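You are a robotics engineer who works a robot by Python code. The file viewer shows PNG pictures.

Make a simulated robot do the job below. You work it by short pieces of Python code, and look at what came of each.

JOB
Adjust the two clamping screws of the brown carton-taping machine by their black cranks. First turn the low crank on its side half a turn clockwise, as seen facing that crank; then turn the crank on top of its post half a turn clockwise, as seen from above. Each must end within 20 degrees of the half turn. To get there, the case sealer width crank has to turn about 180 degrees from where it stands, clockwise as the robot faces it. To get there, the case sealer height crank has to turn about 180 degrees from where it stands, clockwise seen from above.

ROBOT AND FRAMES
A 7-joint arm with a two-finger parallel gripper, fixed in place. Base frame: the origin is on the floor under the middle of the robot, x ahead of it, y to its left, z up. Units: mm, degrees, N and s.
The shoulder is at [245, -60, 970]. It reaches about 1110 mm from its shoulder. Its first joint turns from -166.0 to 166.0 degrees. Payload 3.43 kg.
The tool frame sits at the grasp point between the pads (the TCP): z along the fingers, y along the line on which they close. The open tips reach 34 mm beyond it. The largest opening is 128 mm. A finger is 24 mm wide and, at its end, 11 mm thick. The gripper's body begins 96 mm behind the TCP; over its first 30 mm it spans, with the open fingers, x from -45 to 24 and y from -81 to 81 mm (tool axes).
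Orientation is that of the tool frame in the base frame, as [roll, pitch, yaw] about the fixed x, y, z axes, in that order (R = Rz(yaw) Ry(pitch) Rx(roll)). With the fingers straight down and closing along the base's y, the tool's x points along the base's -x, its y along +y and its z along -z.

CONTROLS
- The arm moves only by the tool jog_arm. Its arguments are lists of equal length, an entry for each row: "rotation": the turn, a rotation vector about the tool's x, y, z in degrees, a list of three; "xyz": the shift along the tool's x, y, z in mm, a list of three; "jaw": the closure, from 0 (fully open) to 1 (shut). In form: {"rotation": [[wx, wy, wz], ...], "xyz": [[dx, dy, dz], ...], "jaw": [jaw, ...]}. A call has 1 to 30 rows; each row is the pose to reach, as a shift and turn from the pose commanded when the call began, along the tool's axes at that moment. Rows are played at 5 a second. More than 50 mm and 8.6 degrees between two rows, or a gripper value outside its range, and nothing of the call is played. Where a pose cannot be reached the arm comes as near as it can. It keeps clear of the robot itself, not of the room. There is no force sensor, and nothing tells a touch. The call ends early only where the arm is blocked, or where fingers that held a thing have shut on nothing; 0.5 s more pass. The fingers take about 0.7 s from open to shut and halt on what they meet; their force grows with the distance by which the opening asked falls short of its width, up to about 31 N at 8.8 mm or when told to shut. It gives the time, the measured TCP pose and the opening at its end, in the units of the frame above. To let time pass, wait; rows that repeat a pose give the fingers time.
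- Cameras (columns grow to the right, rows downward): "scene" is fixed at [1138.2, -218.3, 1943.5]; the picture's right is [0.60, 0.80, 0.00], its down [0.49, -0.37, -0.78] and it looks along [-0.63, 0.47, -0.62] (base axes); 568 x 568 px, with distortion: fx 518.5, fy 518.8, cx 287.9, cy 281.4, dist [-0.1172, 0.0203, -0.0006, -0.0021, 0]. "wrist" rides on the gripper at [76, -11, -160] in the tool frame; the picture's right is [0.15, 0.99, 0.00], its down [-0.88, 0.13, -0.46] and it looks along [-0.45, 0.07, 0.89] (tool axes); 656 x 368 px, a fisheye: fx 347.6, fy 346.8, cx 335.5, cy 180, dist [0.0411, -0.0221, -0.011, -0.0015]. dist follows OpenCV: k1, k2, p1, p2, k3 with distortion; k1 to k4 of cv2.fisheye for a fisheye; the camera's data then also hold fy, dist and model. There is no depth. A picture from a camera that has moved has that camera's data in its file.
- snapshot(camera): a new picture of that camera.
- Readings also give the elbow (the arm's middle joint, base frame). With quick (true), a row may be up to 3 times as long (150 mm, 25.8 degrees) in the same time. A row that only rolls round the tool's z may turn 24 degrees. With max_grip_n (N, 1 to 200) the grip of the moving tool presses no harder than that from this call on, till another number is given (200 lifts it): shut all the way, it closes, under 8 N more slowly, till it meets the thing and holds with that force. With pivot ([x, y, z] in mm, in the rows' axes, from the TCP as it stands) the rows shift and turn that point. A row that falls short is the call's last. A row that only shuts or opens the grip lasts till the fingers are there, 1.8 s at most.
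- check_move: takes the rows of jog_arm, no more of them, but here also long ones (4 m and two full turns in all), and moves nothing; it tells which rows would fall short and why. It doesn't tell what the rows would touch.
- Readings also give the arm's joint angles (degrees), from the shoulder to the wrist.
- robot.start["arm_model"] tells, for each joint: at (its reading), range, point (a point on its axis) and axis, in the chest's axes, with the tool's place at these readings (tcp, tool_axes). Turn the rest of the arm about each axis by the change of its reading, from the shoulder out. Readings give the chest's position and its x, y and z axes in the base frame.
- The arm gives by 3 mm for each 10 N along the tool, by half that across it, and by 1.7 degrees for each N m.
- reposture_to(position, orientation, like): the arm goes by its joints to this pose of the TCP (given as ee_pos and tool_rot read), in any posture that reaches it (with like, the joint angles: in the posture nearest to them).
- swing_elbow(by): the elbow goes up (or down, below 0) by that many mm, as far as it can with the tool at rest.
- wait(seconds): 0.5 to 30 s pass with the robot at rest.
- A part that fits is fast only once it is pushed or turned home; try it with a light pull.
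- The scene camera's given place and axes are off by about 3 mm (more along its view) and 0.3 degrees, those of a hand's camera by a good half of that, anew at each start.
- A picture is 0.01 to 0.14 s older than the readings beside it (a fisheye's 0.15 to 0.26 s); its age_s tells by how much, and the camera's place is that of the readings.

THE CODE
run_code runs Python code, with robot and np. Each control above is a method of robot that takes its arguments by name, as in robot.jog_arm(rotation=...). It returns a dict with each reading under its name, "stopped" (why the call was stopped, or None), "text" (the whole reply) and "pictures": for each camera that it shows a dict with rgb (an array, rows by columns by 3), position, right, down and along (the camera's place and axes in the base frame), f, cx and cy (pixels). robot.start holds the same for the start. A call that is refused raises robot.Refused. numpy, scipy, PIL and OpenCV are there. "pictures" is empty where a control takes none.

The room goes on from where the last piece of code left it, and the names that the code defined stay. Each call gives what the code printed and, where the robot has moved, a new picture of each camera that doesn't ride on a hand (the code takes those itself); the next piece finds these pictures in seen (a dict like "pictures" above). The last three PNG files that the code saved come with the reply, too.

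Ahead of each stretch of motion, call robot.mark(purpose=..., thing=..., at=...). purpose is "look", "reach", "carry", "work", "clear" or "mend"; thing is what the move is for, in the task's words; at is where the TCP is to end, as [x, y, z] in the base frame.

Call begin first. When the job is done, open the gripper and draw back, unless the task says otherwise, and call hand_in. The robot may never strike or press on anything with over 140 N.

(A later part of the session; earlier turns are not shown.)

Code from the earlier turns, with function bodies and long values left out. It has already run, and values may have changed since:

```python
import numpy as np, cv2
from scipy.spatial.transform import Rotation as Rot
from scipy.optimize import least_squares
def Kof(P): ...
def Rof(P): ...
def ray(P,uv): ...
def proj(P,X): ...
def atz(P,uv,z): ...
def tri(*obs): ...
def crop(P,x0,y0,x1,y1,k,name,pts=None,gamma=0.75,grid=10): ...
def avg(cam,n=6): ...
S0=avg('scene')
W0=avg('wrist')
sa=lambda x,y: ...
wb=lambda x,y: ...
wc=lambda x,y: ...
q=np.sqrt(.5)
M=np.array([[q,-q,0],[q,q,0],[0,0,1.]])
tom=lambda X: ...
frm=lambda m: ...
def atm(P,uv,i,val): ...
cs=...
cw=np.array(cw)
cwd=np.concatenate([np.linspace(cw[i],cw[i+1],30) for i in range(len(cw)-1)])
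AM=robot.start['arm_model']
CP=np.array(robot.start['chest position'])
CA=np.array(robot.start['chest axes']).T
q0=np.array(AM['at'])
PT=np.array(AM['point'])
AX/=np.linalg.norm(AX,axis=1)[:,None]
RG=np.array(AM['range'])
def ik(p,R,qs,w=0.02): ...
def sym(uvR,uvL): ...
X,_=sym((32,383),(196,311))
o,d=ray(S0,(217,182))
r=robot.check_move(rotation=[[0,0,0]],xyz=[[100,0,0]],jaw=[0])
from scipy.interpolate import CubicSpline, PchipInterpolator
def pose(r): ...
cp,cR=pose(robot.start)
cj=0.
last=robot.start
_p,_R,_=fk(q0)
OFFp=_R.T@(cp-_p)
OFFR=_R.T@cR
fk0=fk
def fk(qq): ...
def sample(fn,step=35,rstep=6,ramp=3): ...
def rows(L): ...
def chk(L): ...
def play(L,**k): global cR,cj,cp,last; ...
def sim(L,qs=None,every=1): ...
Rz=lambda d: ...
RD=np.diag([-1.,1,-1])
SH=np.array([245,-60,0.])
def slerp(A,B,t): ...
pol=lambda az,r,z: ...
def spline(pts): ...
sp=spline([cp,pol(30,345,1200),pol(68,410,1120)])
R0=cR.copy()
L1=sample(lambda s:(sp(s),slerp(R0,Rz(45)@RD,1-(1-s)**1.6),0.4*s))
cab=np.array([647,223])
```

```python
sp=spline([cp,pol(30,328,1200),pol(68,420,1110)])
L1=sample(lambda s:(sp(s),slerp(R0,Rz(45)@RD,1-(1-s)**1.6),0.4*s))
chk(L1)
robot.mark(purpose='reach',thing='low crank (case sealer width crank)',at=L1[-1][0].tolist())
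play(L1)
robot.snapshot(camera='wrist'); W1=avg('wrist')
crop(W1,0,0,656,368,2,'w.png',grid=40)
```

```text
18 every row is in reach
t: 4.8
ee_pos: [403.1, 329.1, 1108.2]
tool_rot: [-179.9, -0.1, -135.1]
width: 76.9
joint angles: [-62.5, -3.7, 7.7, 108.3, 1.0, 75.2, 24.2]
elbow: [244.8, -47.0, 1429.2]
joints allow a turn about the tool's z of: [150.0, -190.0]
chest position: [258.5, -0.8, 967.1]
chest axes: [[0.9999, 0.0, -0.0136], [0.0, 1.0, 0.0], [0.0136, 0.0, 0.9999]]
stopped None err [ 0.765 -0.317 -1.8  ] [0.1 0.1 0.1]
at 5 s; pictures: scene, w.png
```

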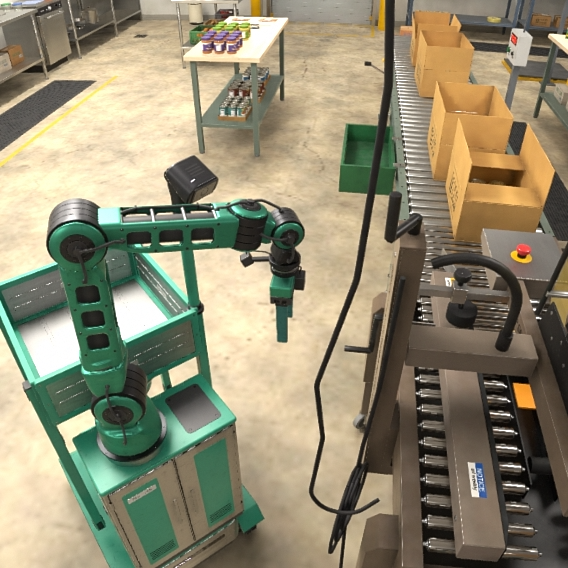

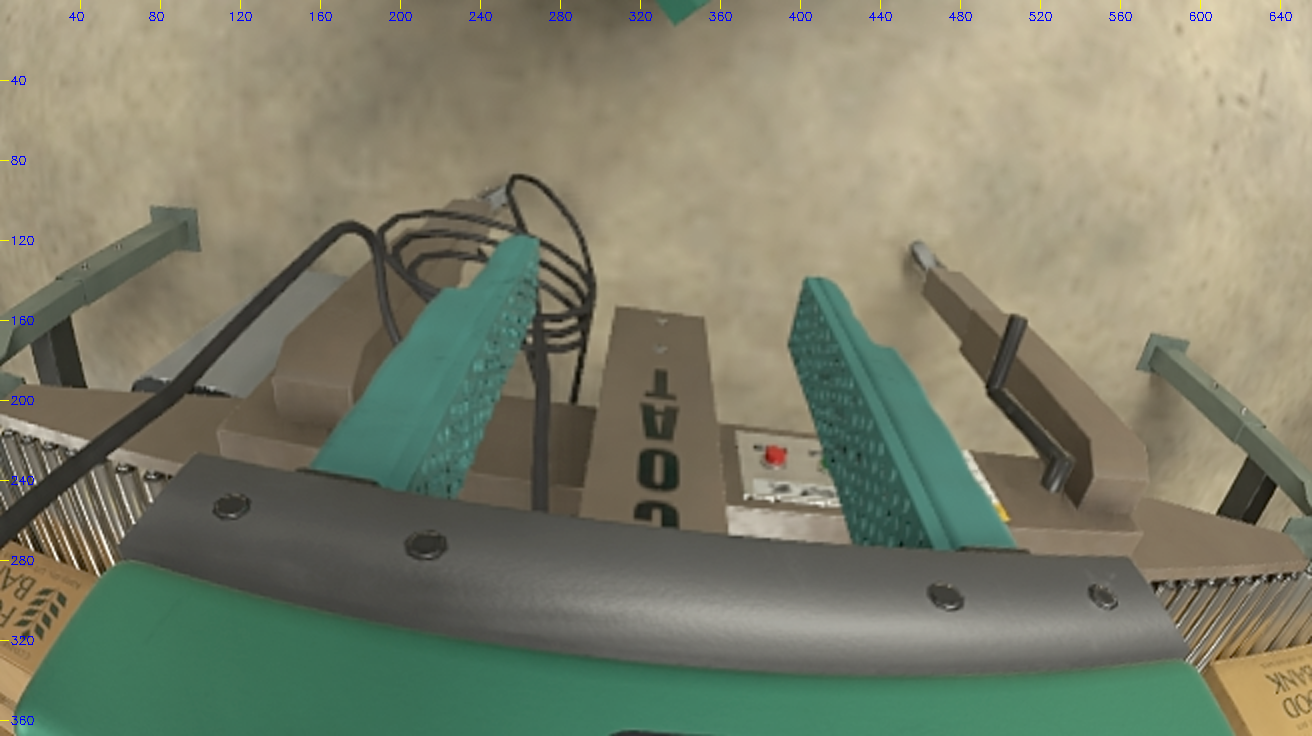

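```python
crop(W1,470,140,590,270,9,'a.png')
S1=avg('scene'); crop(S1,220,180,340,360,6,'b.png')
for n,a,b in [('tip',(344,347.7),(508.5,159)),('root',(370,350),(497.5,193)),('hub',(376,316),(531,231))]:
    X,e=tri((S0,a),(W1,b));print(n,X,tom(X),e)
```

```text
tip [214.513 731.336 603.419] [668.816 365.449 603.419] [2.1, 2.1]
root [272.083 807.279 590.234] [763.225 378.441 590.234] [2.6, 2.6]
hub [261.241 826.944 737.482] [769.463 400.013 737.482] [2.3, 2.3]
at 5 s; pictures: a.png, b.png
```

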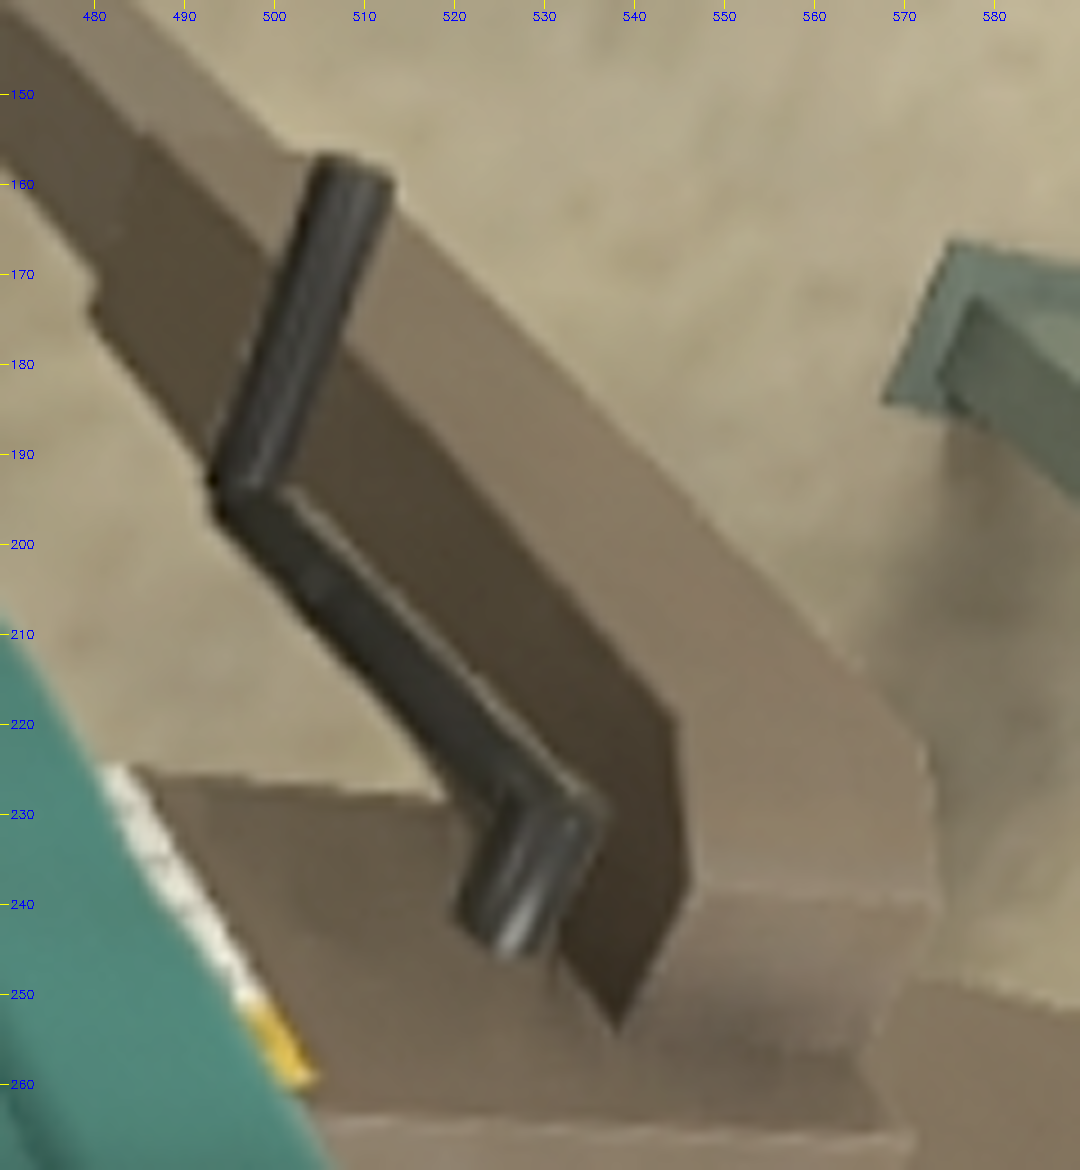

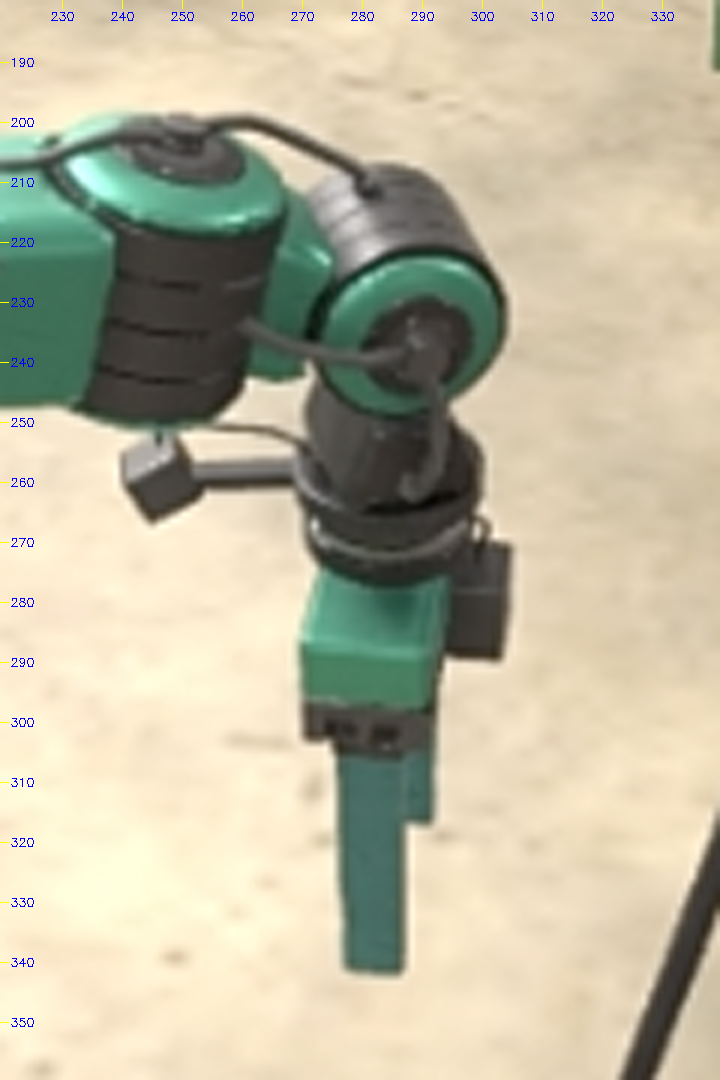

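```python
def Rlow(g,be):
    g,be=np.radians([g,be]); z=np.array([np.sin(be),np.cos(be)*np.sin(g),-np.cos(be)*np.cos(g)]); y=np.array([0,np.cos(g),np.sin(g)])
    return M@np.array([np.cross(y,z),y,z]).T
hb,hz,RR,ps0=400,737,144,-10
hp=lambda ps,a=705:frm([a,hb+RR*np.sin(np.radians(ps)),hz-RR*np.cos(np.radians(ps))])
Rg=Rlow(38,35); pre=hp(ps0)-125*Rg[:,2]
TC=cR.T@(W1['position']-pose(last)[0]); RC=pose(last)[1].T@Rof(W1)
def vcam(p,R):
    P=dict(W1);P['position']=p+R@TC;Q=R@RC;P['right'],P['down'],P['along']=Q.T;return P
print(pre,proj(vcam(pre,Rg),[hp(ps0,668),hp(ps0,765),frm([765,hb,hz])]))
R1=cR.copy(); sp=spline([cp,(cp+pre)/2+[15,15,-5],pre])
L2=sample(lambda s:(sp(s),slerp(R1,Rg,s),0.4))
La=[(hp(ps0),Rg,.4)]+[(hp(ps0+180*s),Rlow(38+82*s,35),1) for s in np.linspace(0,1,9)[1:]]
qs=sim(L2,every=2); sim(La,qs); chk(L2+La)
```

```text
[227.228 668.398 675.875] [[338.865  76.945]
 [326.236 146.019]
 [433.406 251.473]]
0 [ 400.  337. 1102.] [-62.  -5.   6. 110.  -2.  73.  26.] 0.0 elb [ 242.  -57. 1428.] wr [ 386.  317. 1363.]
2 [ 388.  373. 1059.] [-64.  -2.   7. 114.  -4.  62.  31.] 0.0 elb [ 250.  -39. 1428.] wr [ 374.  332. 1318.]
4 [ 372.  416. 1009.] [-65.   2.   9. 118.  -4.  49.  35.] 0.0 elb [ 262.  -10. 1425.] wr [ 359.  349. 1262.]
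6 [356. 458. 958.] [-67.   7.  10. 121.  -3.  34.  38.] 0.0 elb [ 275.   28. 1419.] wr [ 341.  366. 1203.]
8 [337. 499. 907.] [-70.  13.  12. 124.  -0.  20.  42.] 0.0 elb [ 287.   76. 1405.] wr [ 321.  383. 1141.]
10 [316. 539. 855.] [-73.  21.  13. 125.   3.   5.  45.] 0.0 elb [ 295.  132. 1383.] wr [ 298.  399. 1077.]
12 [292. 577. 804.] [-77.  29.  14. 124.   6.  -8.  49.] 0.0 elb [ 296.  193. 1348.] wr [ 272.  416. 1010.]
14 [267. 614. 753.] [-81.  39.  14. 121.  11. -21.  54.] 0.0 elb [ 287.  253. 1302.] wr [243. 434. 942.]
16 [241. 650. 702.] [-85.  48.  14. 117.  15. -31.  59.] 0.0 elb [ 268.  306. 1243.] wr [213. 452. 871.]
18 [227. 668. 676.] [-87.  53.  14. 113.  18. -36.  62.] 0.0 elb [ 256.  329. 1211.] wr [198. 462. 835.]
0 [233. 764. 595.] [-88.  67.  11.  92.  14. -29.  56.] 0.0 elb [ 256.  375. 1111.] wr [204. 557. 754.]
1 [194. 803. 596.] [-88.  71.  13.  86.   9. -34.  58.] 0.0 elb [ 253.  384. 1079.] wr [183. 579. 731.]
2 [157. 840. 619.] [-88.  74.  15.  81.   5. -39.  60.] 0.0 elb [ 249.  388. 1060.] wr [161. 600. 724.]
3 [130. 867. 660.] [-88.  75.  17.  77.   1. -43.  61.] 0.0 elb [ 247.  389. 1054.] wr [145. 616. 733.]
4 [115. 882. 712.] [-88.  74.  17.  77.  -4. -49.  63.] 0.0 elb [ 250.  388. 1062.] wr [138. 623. 750.]
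5 [116. 881. 768.] [-87.  71.  17.  79. -11. -56.  64.] 0.0 elb [ 256.  384. 1079.] wr [141. 620. 770.]
6 [132. 865. 820.] [-87.  68.  13.  83. -21. -65.  66.] 0.0 elb [ 259.  378. 1100.] wr [155. 606. 786.]
7 [161. 836. 858.] [-90.  66.   3.  87. -32. -77.  70.] 0.0 elb [ 243.  372. 1118.] wr [178. 584. 790.]
8 [198. 799. 879.] [-96.  66. -11.  92. -38. -92.  81.] 0.0 elb [ 205.  370. 1121.] wr [204. 557. 777.]
28 every row is in reach
at 5 s; pictures: scene
```

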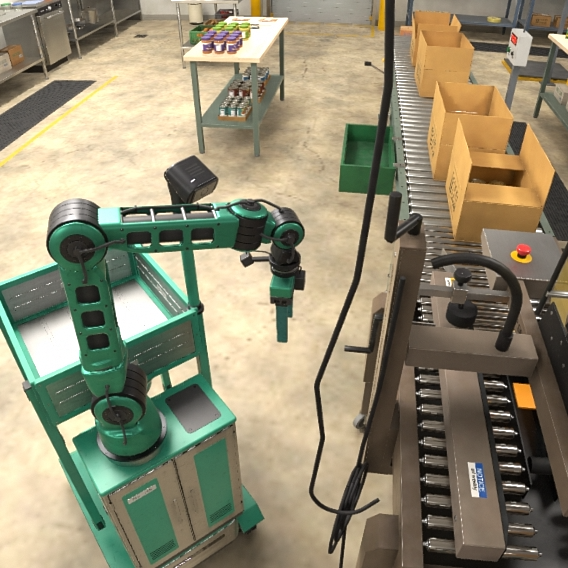

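```python
r=least_squares(lambda X:np.r_[proj(S0,[X[0],228-X[1],X[2]])-(192,193),proj(S0,[X[0],228+X[1],X[2]])-(217,179)],[200,40,1400.]);print('head front',r.x,r.fun)
pre=hp(ps0)-130*Rg[:,2]+30*Rg[:,1]
print(pre,proj(vcam(pre,Rg),[hp(ps0,668),hp(ps0,765),frm([765,hb,hz])]))
sp=spline([cp,(cp+pre)/2+[28,18,-10],pre])
L2=sample(lambda s:(sp(s),slerp(R1,Rg,s),0.4))
sim(L2,every=3)
t=robot.check_move(**rows(L2))['text'];print(t)
if t.startswith('every row') and r.x[0]<245:
    robot.mark(purpose='reach',thing='low crank (case sealer width crank)',at=pre.tolist())
    play(L2)
    robot.snapshot(camera='wrist'); W2=avg('wrist')
    crop(W2,0,0,656,368,2,'w.png',grid=40); crop(W2,250,40,450,280,5,'a.png')
```

```text
head front [ 259.086   32.067 1431.33 ] [-0.844 -2.53   0.86   2.602]
[210.266 681.303 697.573] [[300.26   70.585]
 [296.595 140.24 ]
 [401.153 245.177]]
0 [ 400.  337. 1102.] [-62.  -5.   6. 110.  -2.  73.  26.] 0.0 elb [ 242.  -56. 1428.] wr [ 386.  318. 1363.]
3 [ 384.  397. 1036.] [-64.  -0.   8. 115.  -4.  56.  33.] 0.0 elb [ 258.  -23. 1427.] wr [ 370.  344. 1292.]
6 [362. 464. 962.] [-67.   7.  10. 120.  -3.  35.  38.] 0.0 elb [ 277.   32. 1418.] wr [ 347.  372. 1207.]
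9 [331. 528. 888.] [-71.  17.  12. 122.   1.  14.  43.] 0.0 elb [ 293.  105. 1395.] wr [ 314.  400. 1116.]
12 [291. 588. 815.] [-77.  29.  14. 122.   7.  -6.  49.] 0.0 elb [ 294.  190. 1350.] wr [ 270.  427. 1021.]
15 [243. 645. 744.] [-84.  42.  14. 117.  14. -23.  57.] 0.0 elb [ 272.  274. 1281.] wr [218. 455. 924.]
18 [210. 681. 698.] [-88.  52.  15. 112.  20. -32.  63.] 0.0 elb [ 245.  321. 1223.] wr [181. 475. 857.]
every row is in reach
at 5 s; pictures: scene
```

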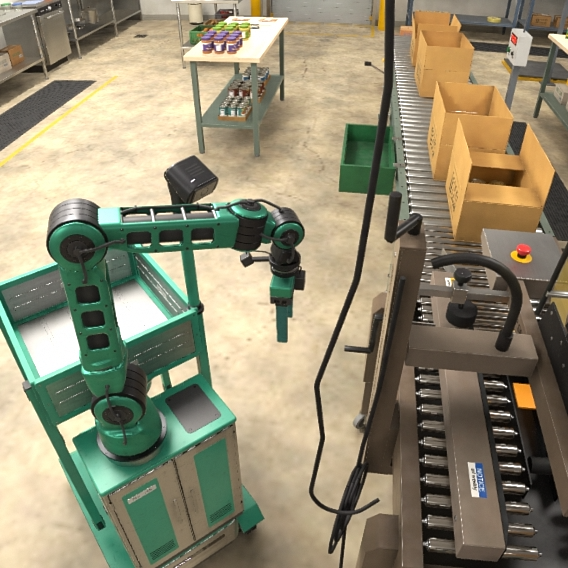

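```python
crop(S0,155,145,230,240,10,'a.png')
def hf(X,s): 
    return np.array([120,228,X[2]])+Rz(X[3])@[X[0],s*X[1],0]
for a,b in[((192.5,192.5),(217,178)),((188,203.5),(213,190)),((167.5,170),(194,155.5))]:
    r=least_squares(lambda X:np.r_[proj(S0,hf(X,-1))-a,proj(S0,hf(X,1))-b],[80,40,1400.,0]);print(r.x,hf(r.x,-1),hf(r.x,1))
```

```text
[  89.27    40.967 1401.403   18.813] [ 217.712  218.011 1401.403] [ 191.29   295.566 1401.403]
[  77.56    39.274 1371.159   14.843] [ 205.032  209.904 1371.159] [ 184.911  285.832 1371.159]
[  21.861   43.871 1438.334   20.053] [ 155.579  194.285 1438.334] [ 125.493  276.708 1438.334]
at 5 s; pictures: a.png
```

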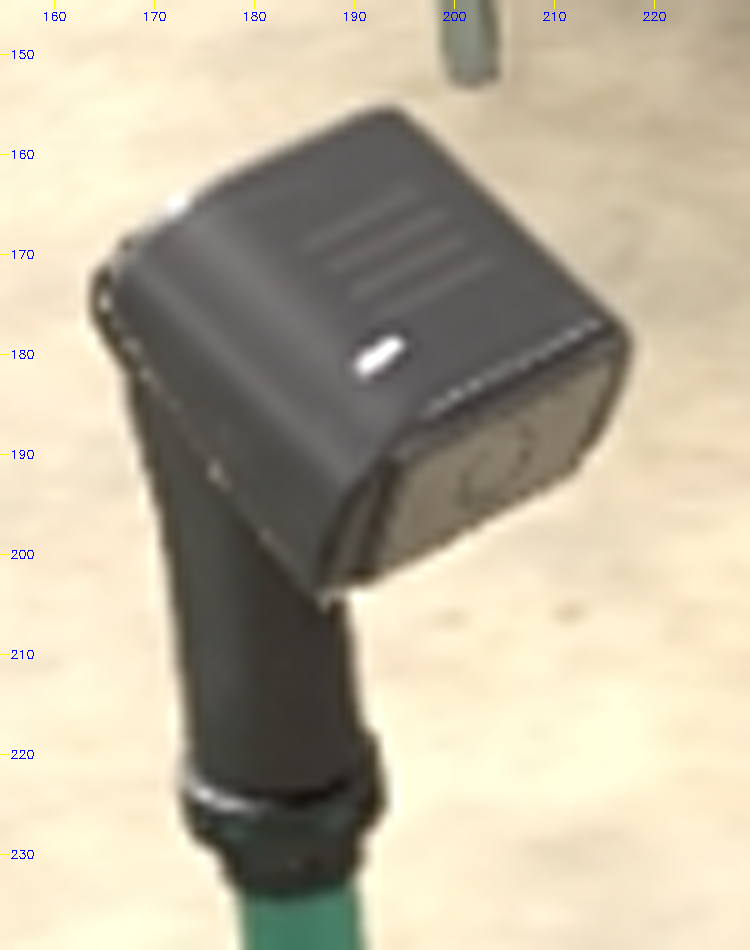

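```python
sp=spline([cp,(cp+pre)/2+[45,22,-18],pre])
L2=sample(lambda s:(sp(s),slerp(R1,Rg,s),0.4))
t=robot.check_move(**rows(L2))['text'];print(t)
if t.startswith('every row'):
    robot.mark(purpose='reach',thing='low crank (case sealer width crank)',at=pre.tolist())
    play(L2)
    robot.snapshot(camera='wrist'); W2=avg('wrist')
    crop(W2,0,0,656,368,2,'w.png',grid=40); crop(W2,250,40,450,280,5,'a.png')
```

```text
every row is in reach
t: 9.0
ee_pos: [210.1, 679.2, 697.5]
tool_rot: [136.5, 26.7, -158.2]
width: 76.9
joint angles: [-87.8, 51.4, 14.2, 109.8, 17.9, -29.9, 60.5]
elbow: [248.1, 320.2, 1222.4]
joints allow a turn about the tool's z of: [160.0, -120.0]
chest position: [258.4, -0.7, 967.1]
chest axes: [[0.9999, 0.0, -0.0136], [0.0, 1.0, -0.0001], [0.0136, 0.0001, 0.9999]]
stopped None err [-0.166 -2.103 -0.073] [0.09  0.198 0.04 ]
at 9 s; pictures: scene, w.png, a.png
```

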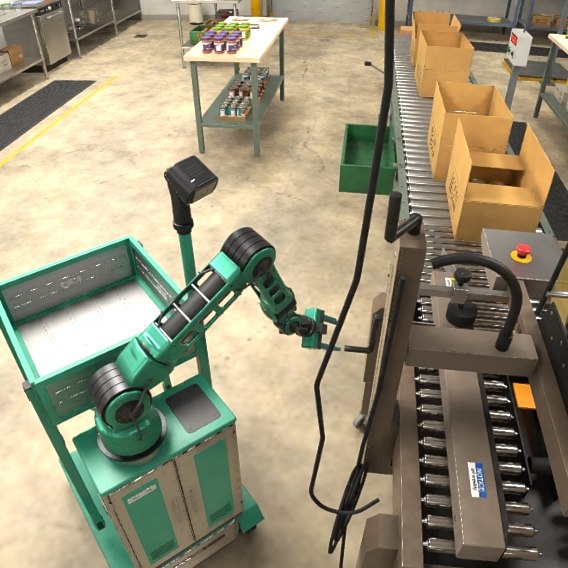

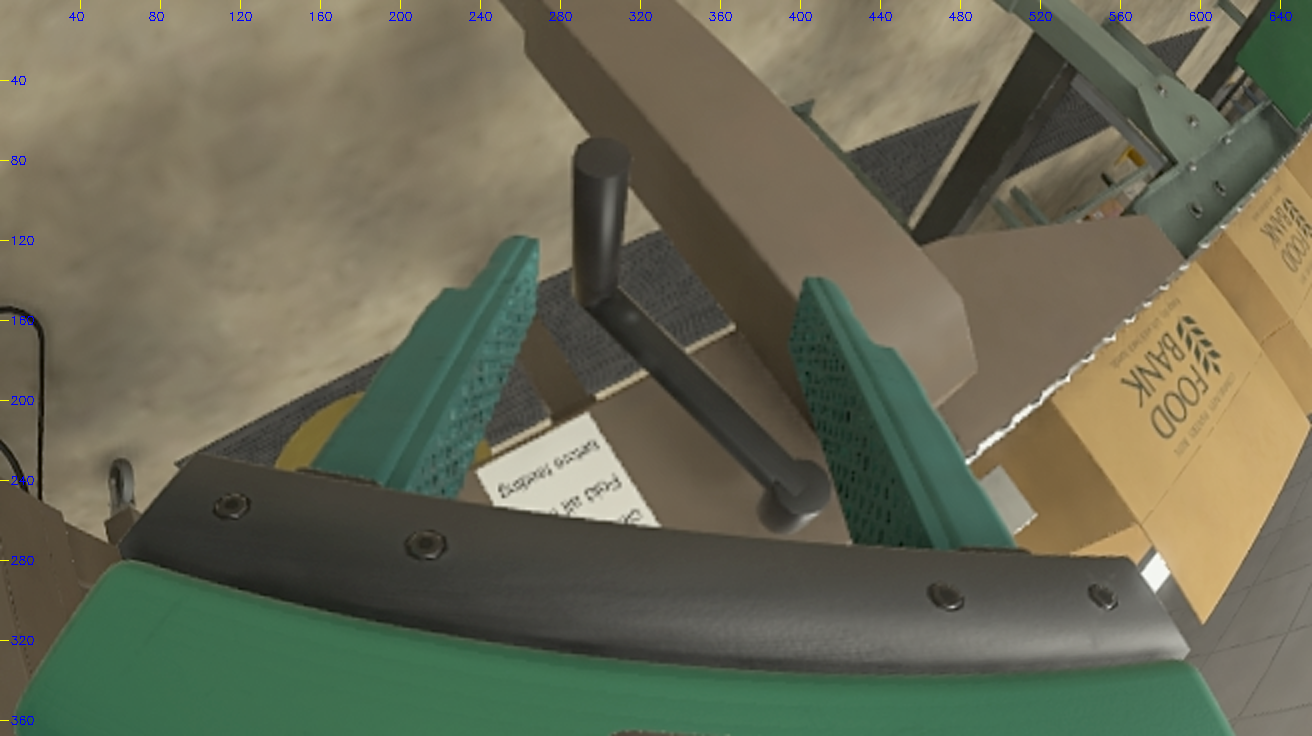

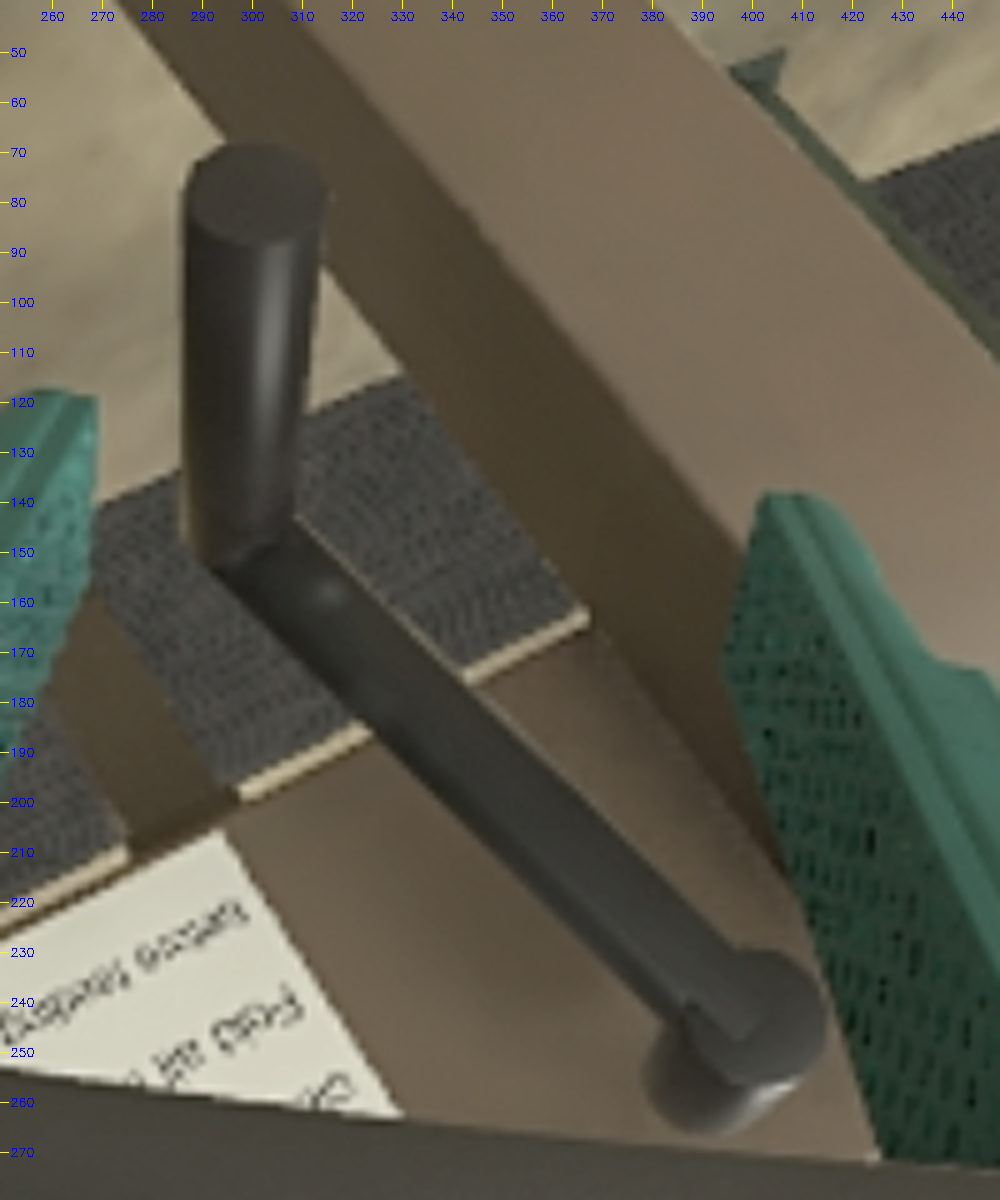

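```python
obs={'tip':[(S0,(344,347.7)),(W1,(509.2,158.3)),(W2,(300.8,78.5))],
'root':[(S0,(370,350)),(W1,(496.8,194)),(W2,(297,145))],
'hub':[(S0,(375.5,316.3)),(W1,(531.5,229.5)),(W2,(401,243.2))]}
for n,o in obs.items():
    X,e=tri(*o);print(n,tom(X),e,'| wrist only',tom(tri(*o[1:])[0]),tri(*o[1:])[1],'| S+W2',tom(tri(o[0],o[2])[0]))
X,e=tri((W1,(525,242)),(W2,(390.5,254.5)));print('hub back',tom(X),e)
def mdl(x):
    b,z,R,ps,at,ar,ah=x; h=[b+R*np.sin(np.radians(ps)),z-R*np.cos(np.radians(ps))]
    return {'tip':frm([at,*h]),'root':frm([ar,*h]),'hub':frm([ah,b,z])}
r=least_squares(lambda x:np.concatenate([proj(P,mdl(x)[n])-uv for n,o in obs.items() for P,uv in o]),[400,737,144,-10,668,765,765]);print(r.x,r.fun)
print('dia',28.5/347.6*np.linalg.norm(mdl(r.x)['tip']-W2['position']))
```

```text
tip [668.937 371.249 597.494] [2.1, 2.6, 0.6] | wrist only [667.208 369.686 598.415] [1.5, 1.5] | S+W2 [670.027 372.761 597.468]
root [762.603 371.927 597.519] [2.2, 2.1, 0.4] | wrist only [760.119 370.22  598.634] [0.5, 0.5] | S+W2 [763.872 372.688 597.69 ]
hub [768.432 403.228 732.592] [2.5, 1.9, 0.7] | wrist only [767.274 401.81  732.045] [0.4, 0.4] | S+W2 [769.285 404.2   733.085]
hub back [799.686 399.867 732.726] [0.3, 0.3]
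[402.573 732.158 137.793 -13.079 668.513 761.868 768.096] [-0.487  0.274  0.916  0.75  -0.397 -0.069 -0.63   0.417  0.246  0.603
  0.066 -0.035 -0.314  0.869  0.299  0.359  0.057  0.002]
dia 22.281330525760822
at 9 s; pictures: none, as the robot has not moved
```

```python
hb,hz,RR,ps0=402,732.2,137.7,-13.1
G=hp(ps0); d=Rg.T@(G-cp); p0=cp.copy()
L3=sample(lambda s:(p0+Rg@np.array([d[0]*(1-(1-s)**3),d[1]*(1-(1-s)**3),d[2]*s]),Rg,0.4+0.15*s**2),step=24)
L3.append((G,Rg,1.))
t=robot.check_move(**rows(L3))['text'];print(t,d,len(L3))
if t.startswith('every row'):
    robot.mark(purpose='reach',thing='low crank (case sealer width crank)',at=G.tolist())
    play(L3)
    robot.snapshot(camera='wrist'); W3=avg('wrist',3)
    crop(W3,0,0,656,368,2,'w.png',grid=40,pts=proj(W3,[hp(ps0,668),hp(ps0,762)]))
```

```text
every row is in reach [ -2.794 -31.53  126.01 ] 9
t: 11.6
ee_pos: [234.7, 759.3, 598.7]
tool_rot: [136.3, 26.8, -158.5]
width: 22.3
joint angles: [-86.6, 66.5, 11.4, 90.9, 12.2, -27.4, 54.0]
elbow: [261.1, 376.7, 1115.1]
joints allow a turn about the tool's z of: [200.0, -90.0]
chest position: [258.5, -0.7, 967.1]
chest axes: [[0.9999, 0.0, -0.0136], [0.0, 1.0, -0.0001], [0.0136, 0.0001, 0.9999]]
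stopped None err [-1.622 -1.398  0.616] [ 0.026 -0.059  0.165]
at 12 s; pictures: scene, w.png
```

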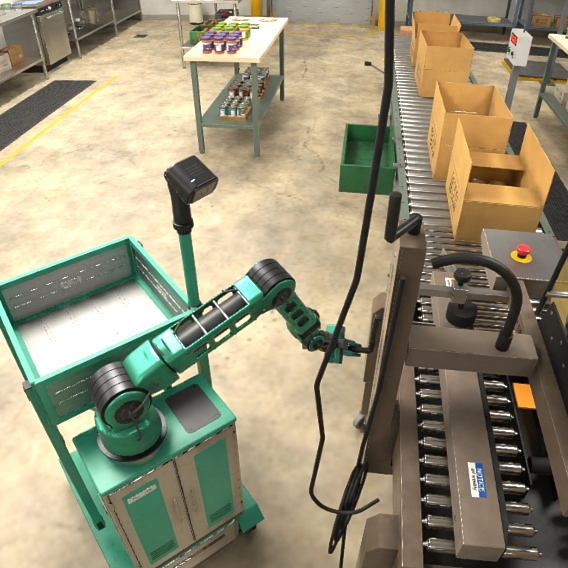

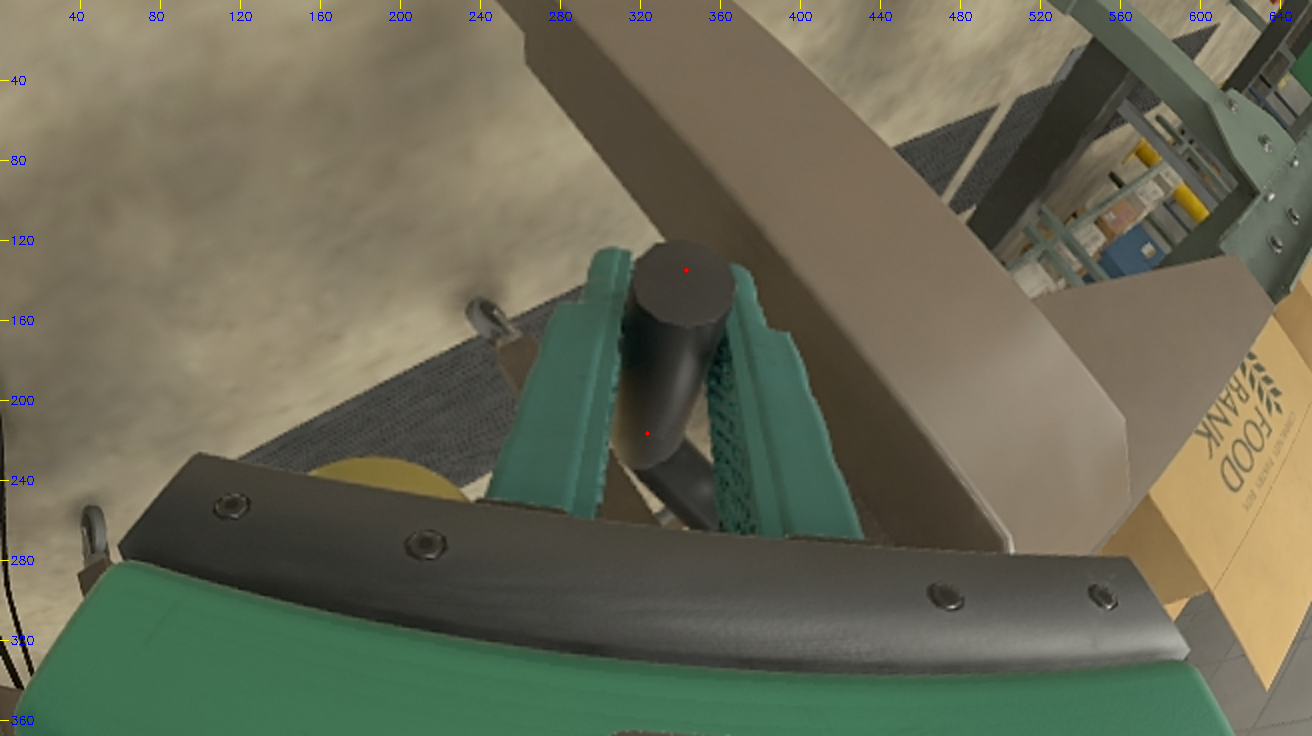

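```python
def arc(d0,d1): return sample(lambda s:(hp(ps0+d0+(d1-d0)*s),Rlow(38+76*(d0+(d1-d0)*s)/180,35),1.),step=15,ramp=2)
robot.mark(purpose='work',thing='low crank (case sealer width crank)',at=hp(ps0+180).tolist())
r=play(arc(0,25))
e=np.linalg.norm(pose(r)[0]-cp)
if r['stopped'] is None and e<6 and 19<r['width']<25:
    L=arc(25,181); t=robot.check_move(**rows(L))['text']; print(len(L),t)
    if t.startswith('every row'): r=play(L)
robot.snapshot(camera='wrist'); W4=avg('wrist',3); S4=avg('scene')
crop(W4,0,0,656,368,2,'w.png',grid=40,pts=proj(W4,[hp(ps0+180,668),hp(ps0+180,762)]))
crop(S4,280,240,420,380,7,'a.png',pts=proj(S4,[hp(ps0+180,668),hp(ps0+180,762),frm([768,hb,hz])]))
```

```text
t: 13.3
ee_pos: [194.5, 800.2, 596.8]
tool_rot: [125.8, 22.2, -162.7]
width: 22.7
joint angles: [-86.4, 71.4, 13.9, 84.6, 7.8, -33.0, 55.1]
elbow: [265.7, 385.9, 1072.1]
joints allow a turn about the tool's z of: [200.0, -80.0]
chest position: [258.5, -0.8, 967.1]
chest axes: [[0.9999, 0.0, -0.0136], [0.0, 1.0, 0.0], [0.0136, 0.0, 0.9999]]
stopped None err [ 0.324 -2.645 -0.659] [-0.076  0.061  0.094]
26 every row is in reach
t: 18.9
ee_pos: [191.8, 804.7, 868.7]
tool_rot: [69.3, -13.9, -167.2]
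width: 22.7
joint angles: [-92.2, 67.6, -8.8, 87.7, -55.8, -83.2, 59.2]
elbow: [235.8, 377.4, 1105.1]
joints allow a turn about the tool's z of: [200.0, -240.0]
chest position: [258.4, -0.6, 967.1]
chest axes: [[0.9999, 0.0, -0.0135], [0.0, 1.0, -0.0002], [0.0135, 0.0002, 0.9999]]
stopped None err [-2.043  1.523  1.859] [-0.22   0.227  0.279]
at 19 s; pictures: scene, w.png, a.png
```

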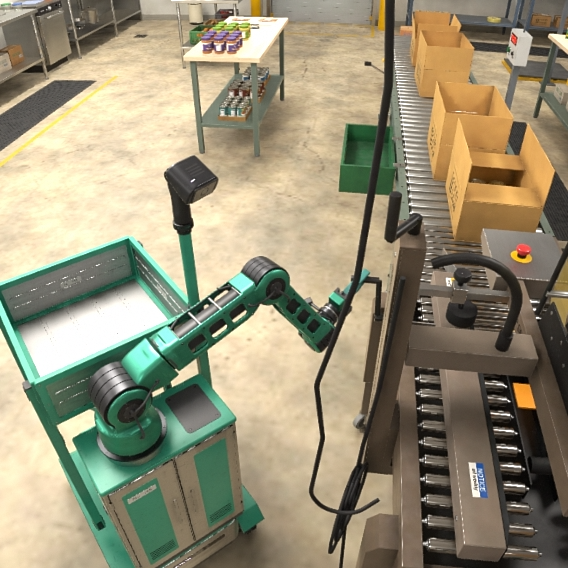

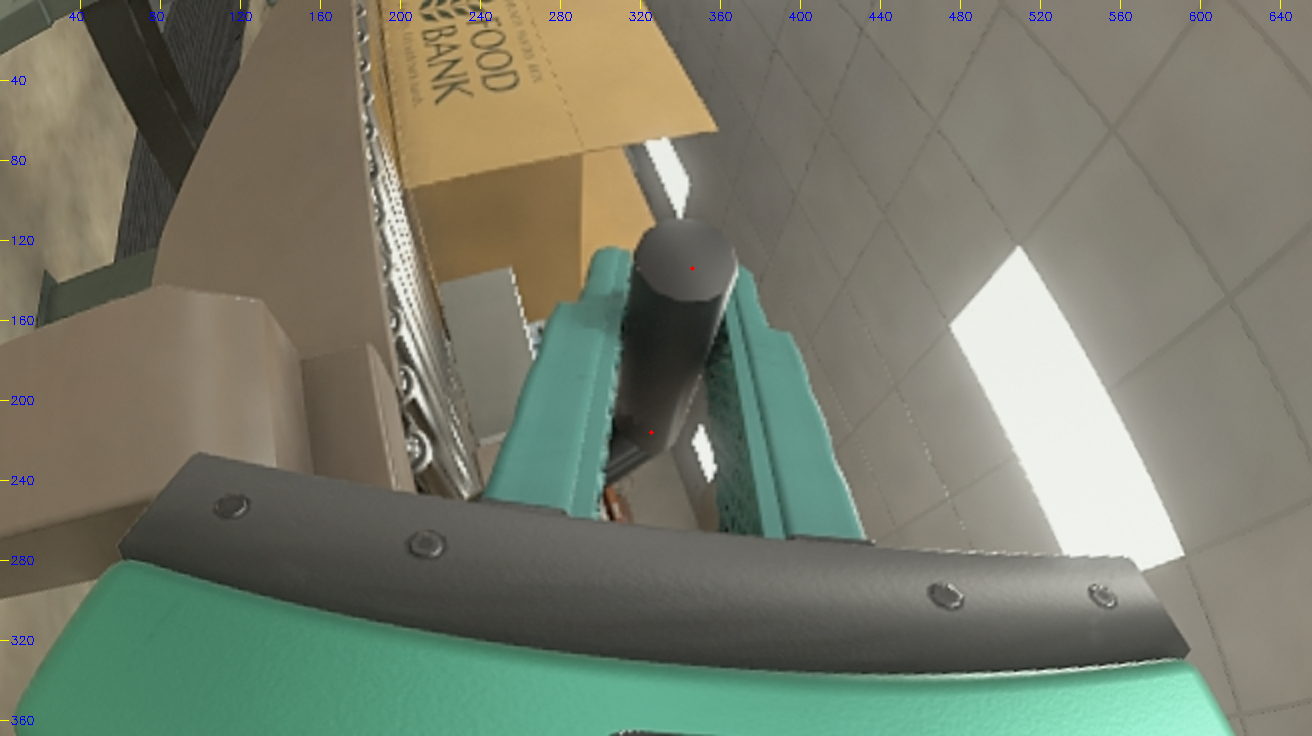

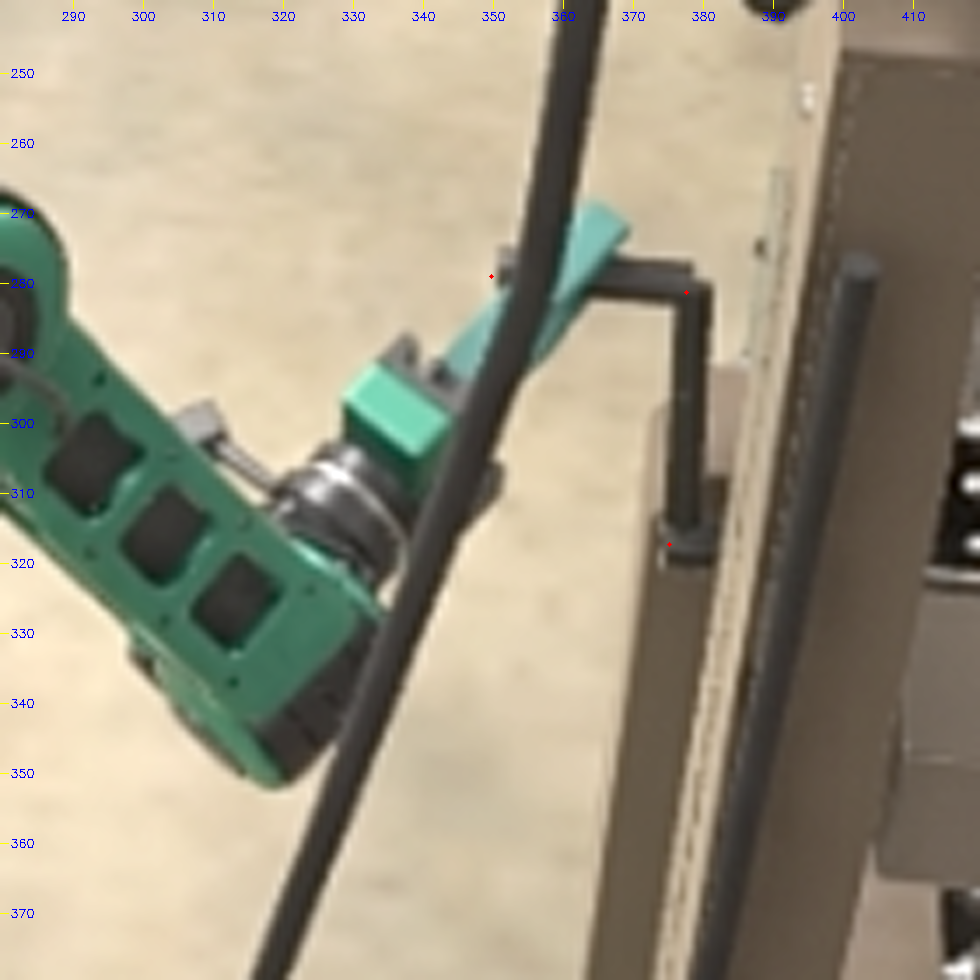

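```python
for a,b in[(wc(880,162),(352.5,158.5)),(wc(757,245),(308,153.3))]:
    X,e=tri((W0,a),(W1,b));print('post corner',tom(X),e)
X,e=tri((S0,sa(402,552)),(W1,(308,153.3)));print('post corner',tom(X),e)
for b in(-80,-85,-90):
    c=atm(S0,(399.5,246.5),1,b); z=c[2]
    print(b,'near',c,atm(S0,(426,248.5),2,z),'far',atm(S0,(398.5,220),2,z),atm(S0,(423,222),2,z))
    h=atm(S0,(413.3,230.3),2,z); ht=atm(S0,(415.5,217),1,h[1]); print('  hub',h,ht)
    rt=atm(S0,(390,237),2,ht[2]); tp=atm(S0,(395.3,194),1,rt[1]); print('  handle',rt,tp,np.linalg.norm((rt-ht)[:2]),frm(rt),frm(ht))
```

```text
post corner [751.166  22.623 531.769] [0.1, 0.1]
post corner [751.458 -80.499 533.539] [0.7, 0.7]
post corner [764.899 -77.69  520.673] [7.4, 7.4]
-80 near [ 755.025  -80.    1356.446] [ 808.257  -79.391 1356.446] far [ 756.257   22.607 1356.446] [ 809.231   22.355 1356.446]
  hub [ 786.25   -14.581 1356.446] [ 786.126  -14.581 1389.071]
  handle [ 731.733  -98.409 1389.071] [ 730.491  -98.409 1483.587] 99.92920380288156 [ 586.999  447.827 1389.071] [ 566.186  545.565 1389.071]
-85 near [ 754.43   -85.    1359.785] [ 807.36   -84.394 1359.785] far [ 755.655   17.024 1359.785] [ 808.328   16.773 1359.785]
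  hub [ 785.478  -19.953 1359.785] [ 785.355  -19.953 1392.224]
  handle [ 731.271 -103.305 1392.224] [ 730.036 -103.305 1486.203] 99.36090136443376 [ 590.134  444.039 1392.224] [ 569.439  541.221 1392.224]
-90 near [ 753.836  -90.    1363.124] [ 806.462  -89.398 1363.124] far [ 755.053   11.44  1363.124] [ 807.425   11.191 1363.124]
  hub [ 784.705  -25.325 1363.124] [ 784.583  -25.325 1395.377]
  handle [ 730.809 -108.2   1395.377] [ 729.581 -108.2   1488.818] 98.79259892598593 [ 593.269  440.251 1395.377] [ 572.692  536.877 1395.377]
at 19 s; pictures: none, as the robot has not moved
```

```python
def Rtop(az,pitch=0):
    a,p=np.radians([az,pitch]); z=np.array([np.cos(a)*np.cos(p),np.sin(a)*np.cos(p),np.sin(p)]); y=np.array([-np.sin(a),np.cos(a),0]); return np.array([np.cross(y,z),y,z]).T
def dbox(P,lo,hi): return np.linalg.norm(np.maximum(0,np.maximum(np.array(lo)-P,P-np.array(hi))),axis=1)
def dseg(P,A,B):
    A=np.array(A,float);B=np.array(B,float);t=np.clip((P-A)@(B-A)/((B-A)@(B-A)),0,1);return np.linalg.norm(P-A-t[:,None]*(B-A),axis=1)
CAB=[frm(atm(S0,p,1,-299)) for p in cs[4:]]; print(np.array(CAB).round())
def body(qq,j):
    p,R,pts=fk(qq); h=64*(1-j)+8; Sx=[]
    for s in(-1,1):
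        for z in(24,0,-30,-60,-85): Sx.append((*(p+R@[0,s*h,z]),15))
    for y in(-65,-30,0,30,65): Sx.append((*(p+R@[0,y,-122]),36))
    Sx+=[(*(p+R@[76,-11,-168]),24),(*(p+R@[-38,0,-140]),28),(*(p+R@[0,0,-180]),42)]
    for t in np.linspace(0,1,6): Sx.append((*(pts[3]+t*(pts[4]-pts[3])),55)); Sx.append((*(pts[1]+t*(pts[3]-pts[1])),55))
    Sx.append((*pts[5],55)); return np.array(Sx)
HT=np.array([588,446.])
def clear(L,qs=None,show=True):
    qs=np.array(last['joint angles']) if qs is None else qs
    for i,(p,R,j) in enumerate(L):
        qs,e=ik(p,R,qs);B=body(qs,j);P=B[:,:3];r=B[:,3];m=tom(P)
        c=dict(post=dbox(m,[750,-82,530],[810,25,1360]),mach=dbox(m,[830,-600,0],[1500,2000,1330]),th=dseg(P,[*HT,1385],[*HT,1485])-11,
          cab=np.min([dseg(P,CAB[k],CAB[k+1]) for k in range(len(CAB)-1)],0)-6,mast=np.minimum(dseg(P,[120,228,700],[120,228,1400])-22,dbox(P,[110,195,1365],[218,296,1440])))
        if show: print(i,p.round(),qs.round(),round(e,1),{k:int((v-r).min()) for k,v in c.items()})
    return qs
RT=Rtop(57); preT=np.array([*HT,1445])-115*RT[:,2]; Re=cR.copy(); pe=cp.copy()
wp=[pe,pe-45*Re[:,2],pe-90*Re[:,2]+[3,0,4],[275,640,925],[385,545,1150],[470,405,1370],preT]
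sp=spline(wp); dd=np.cumsum(np.linalg.norm(np.diff(np.array(wp,float),axis=0),axis=1)); s0=dd[1]/dd[-1]
sm=lambda t:(lambda u:u*u*(3-2*u))(np.clip(t,0,1))
def f5(s):
    u=np.clip((s-s0)/(1-s0),0,1); return sp(s),slerp(Re,RT,.5*u+.5*sm(u)),0.45
L5=[(pe,Re,0.45)]+sample(f5,step=38)
clear(L5); chk(L5)
print(proj(vcam(preT,RT),[[588,446,1484],[588,446,1390],[567,544,1390],[567,544,1357]]))
```

```text
[[ 646.  223.  773.]
 [ 651.  229.  875.]
 [ 660.  237. 1000.]
 [ 646.  223. 1165.]
 [ 666.  243. 1306.]
 [ 685.  262. 1426.]
 [ 690.  267. 1594.]
 [ 696.  273. 1734.]
 [ 691.  268. 1831.]]
0 [194. 803. 867.] [-93.  67.  -9.  90. -56. -85.  59.] 0.0 {'post': 187, 'mach': 96, 'th': 391, 'cab': 358, 'mast': 41}
1 [195. 791. 863.] [-96.  67. -14.  92. -58. -88.  60.] 0.0 {'post': 188, 'mach': 103, 'th': 406, 'cab': 369, 'mast': 30}
2 [198. 768. 854.] [-102.   68.  -22.   96.  -60.  -94.   66.] 0.0 {'post': 193, 'mach': 117, 'th': 440, 'cab': 392, 'mast': 9}
3 [204. 733. 842.] [-109.   69.  -32.  102.  -59. -101.   75.] 0.0 {'post': 206, 'mach': 138, 'th': 486, 'cab': 404, 'mast': -20}
4 [217. 699. 844.] [-114.   70.  -38.  110.  -57. -105.   81.] 0.0 {'post': 216, 'mach': 153, 'th': 513, 'cab': 388, 'mast': -36}
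5 [235. 673. 865.] [-118.   68.  -45.  116.  -55. -105.   85.] 0.0 {'post': 196, 'mach': 156, 'th': 512, 'cab': 370, 'mast': -43}
6 [254. 656. 892.] [-121.   66.  -51.  121.  -52. -103.   89.] 0.0 {'post': 179, 'mach': 153, 'th': 499, 'cab': 356, 'mast': -43}
7 [273. 642. 921.] [-124.   65.  -58.  126.  -50. -100.   93.] 0.0 {'post': 165, 'mach': 148, 'th': 477, 'cab': 345, 'mast': -35}
8 [291. 629. 951.] [-128.   64.  -66.  129.  -46.  -96.   98.] 0.0 {'post': 153, 'mach': 142, 'th': 445, 'cab': 328, 'mast': -19}
9 [308. 616. 982.] [-133.   66.  -76.  132.  -42.  -91.  106.] 0.0 {'post': 144, 'mach': 137, 'th': 410, 'cab': 313, 'mast': 0}
10 [ 325.  604. 1013.] [-138.   75.  -89.  134.  -36.  -87.  122.] 0.0 {'post': 140, 'mach': 131, 'th': 378, 'cab': 301, 'mast': 0}
11 [ 339.  593. 1041.] [-138.   96. -105.  136.  -26.  -85.  153.] 0.0 {'post': 134, 'mach': 127, 'th': 350, 'cab': 291, 'mast': -1}
12 [ 352.  582. 1068.] [-126.  118. -129.  136.  -33.  -85.  172.] 7.4 {'post': 124, 'mach': 121, 'th': 329, 'cab': 280, 'mast': -26}
13 [ 364.  571. 1094.] [-123.  118. -131.  137.  -28.  -87.  172.] 24.1 {'post': 111, 'mach': 113, 'th': 313, 'cab': 266, 'mast': -41}
14 [ 374.  559. 1120.] [-119.  118. -134.  137.  -25.  -89.  172.] 39.3 {'post': 92, 'mach': 106, 'th': 289, 'cab': 250, 'mast': -56}
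15 [ 384.  547. 1146.] [-114.  118. -137.  137.  -22.  -92.  172.] 52.8 {'post': 73, 'mach': 101, 'th': 263, 'cab': 233, 'mast': -49}
16 [ 392.  534. 1172.] [-107.  118. -144.  137.  -21.  -96.  172.] 64.5 {'post': 54, 'mach': 98, 'th': 236, 'cab': 214, 'mast': -15}
17 [ 401.  519. 1198.] [-102.  116. -147.  137.  -18. -100.  172.] 74.2 {'post': 35, 'mach': 98, 'th': 213, 'cab': 199, 'mast': 11}
18 [ 410.  503. 1225.] [ -99.  112. -147.  137.  -10. -104.  172.] 81.7 {'post': 24, 'mach': 103, 'th': 193, 'cab': 184, 'mast': 26}
19 [ 419.  485. 1253.] [ -96.  108. -147.  136.   -2. -109.  172.] 86.3 {'post': 30, 'mach': 110, 'th': 174, 'cab': 162, 'mast': 35}
20 [ 429.  467. 1281.] [ -94.  102. -147.  136.    6. -114.  172.] 87.8 {'post': 39, 'mach': 119, 'th': 136, 'cab': 141, 'mast': 44}
21 [ 440.  447. 1310.] [ -93.   98. -147.  135.   13. -115.  172.] 87.0 {'post': 44, 'mach': 124, 'th': 99, 'cab': 127, 'mast': 49}
22 [ 453.  427. 1339.] [ -91.   95. -147.  134.   19. -115.  172.] 85.5 {'post': 48, 'mach': 128, 'th': 64, 'cab': 117, 'mast': 55}
23 [ 468.  407. 1367.] [ -90.   91. -147.  132.   25. -115.  172.] 83.2 {'post': 52, 'mach': 132, 'th': 35, 'cab': 107, 'mast': 63}
24 [ 486.  388. 1394.] [ -88.   88. -147.  129.   30. -115.  172.] 80.2 {'post': 63, 'mach': 140, 'th': 26, 'cab': 99, 'mast': 73}
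25 [ 505.  368. 1420.] [ -85.   84. -147.  127.   34. -115.  172.] 76.6 {'post': 89, 'mach': 153, 'th': 40, 'cab': 91, 'mast': 85}
26 [ 519.  356. 1437.] [ -83.   82. -147.  124.   36. -115.  172.] 74.1 {'post': 99, 'mach': 163, 'th': 53, 'cab': 87, 'mast': 94}
27 [ 525.  350. 1445.] [ -82.   81. -147.  123.   37. -115.  172.] 72.8 {'post': 104, 'mach': 168, 'th': 50, 'cab': 86, 'mast': 98}
28 every row is in reach
[[326.637 154.049]
 [343.487  43.822]
 [412.913  50.318]
 [419.309  17.999]]
at 19 s; pictures: scene
```

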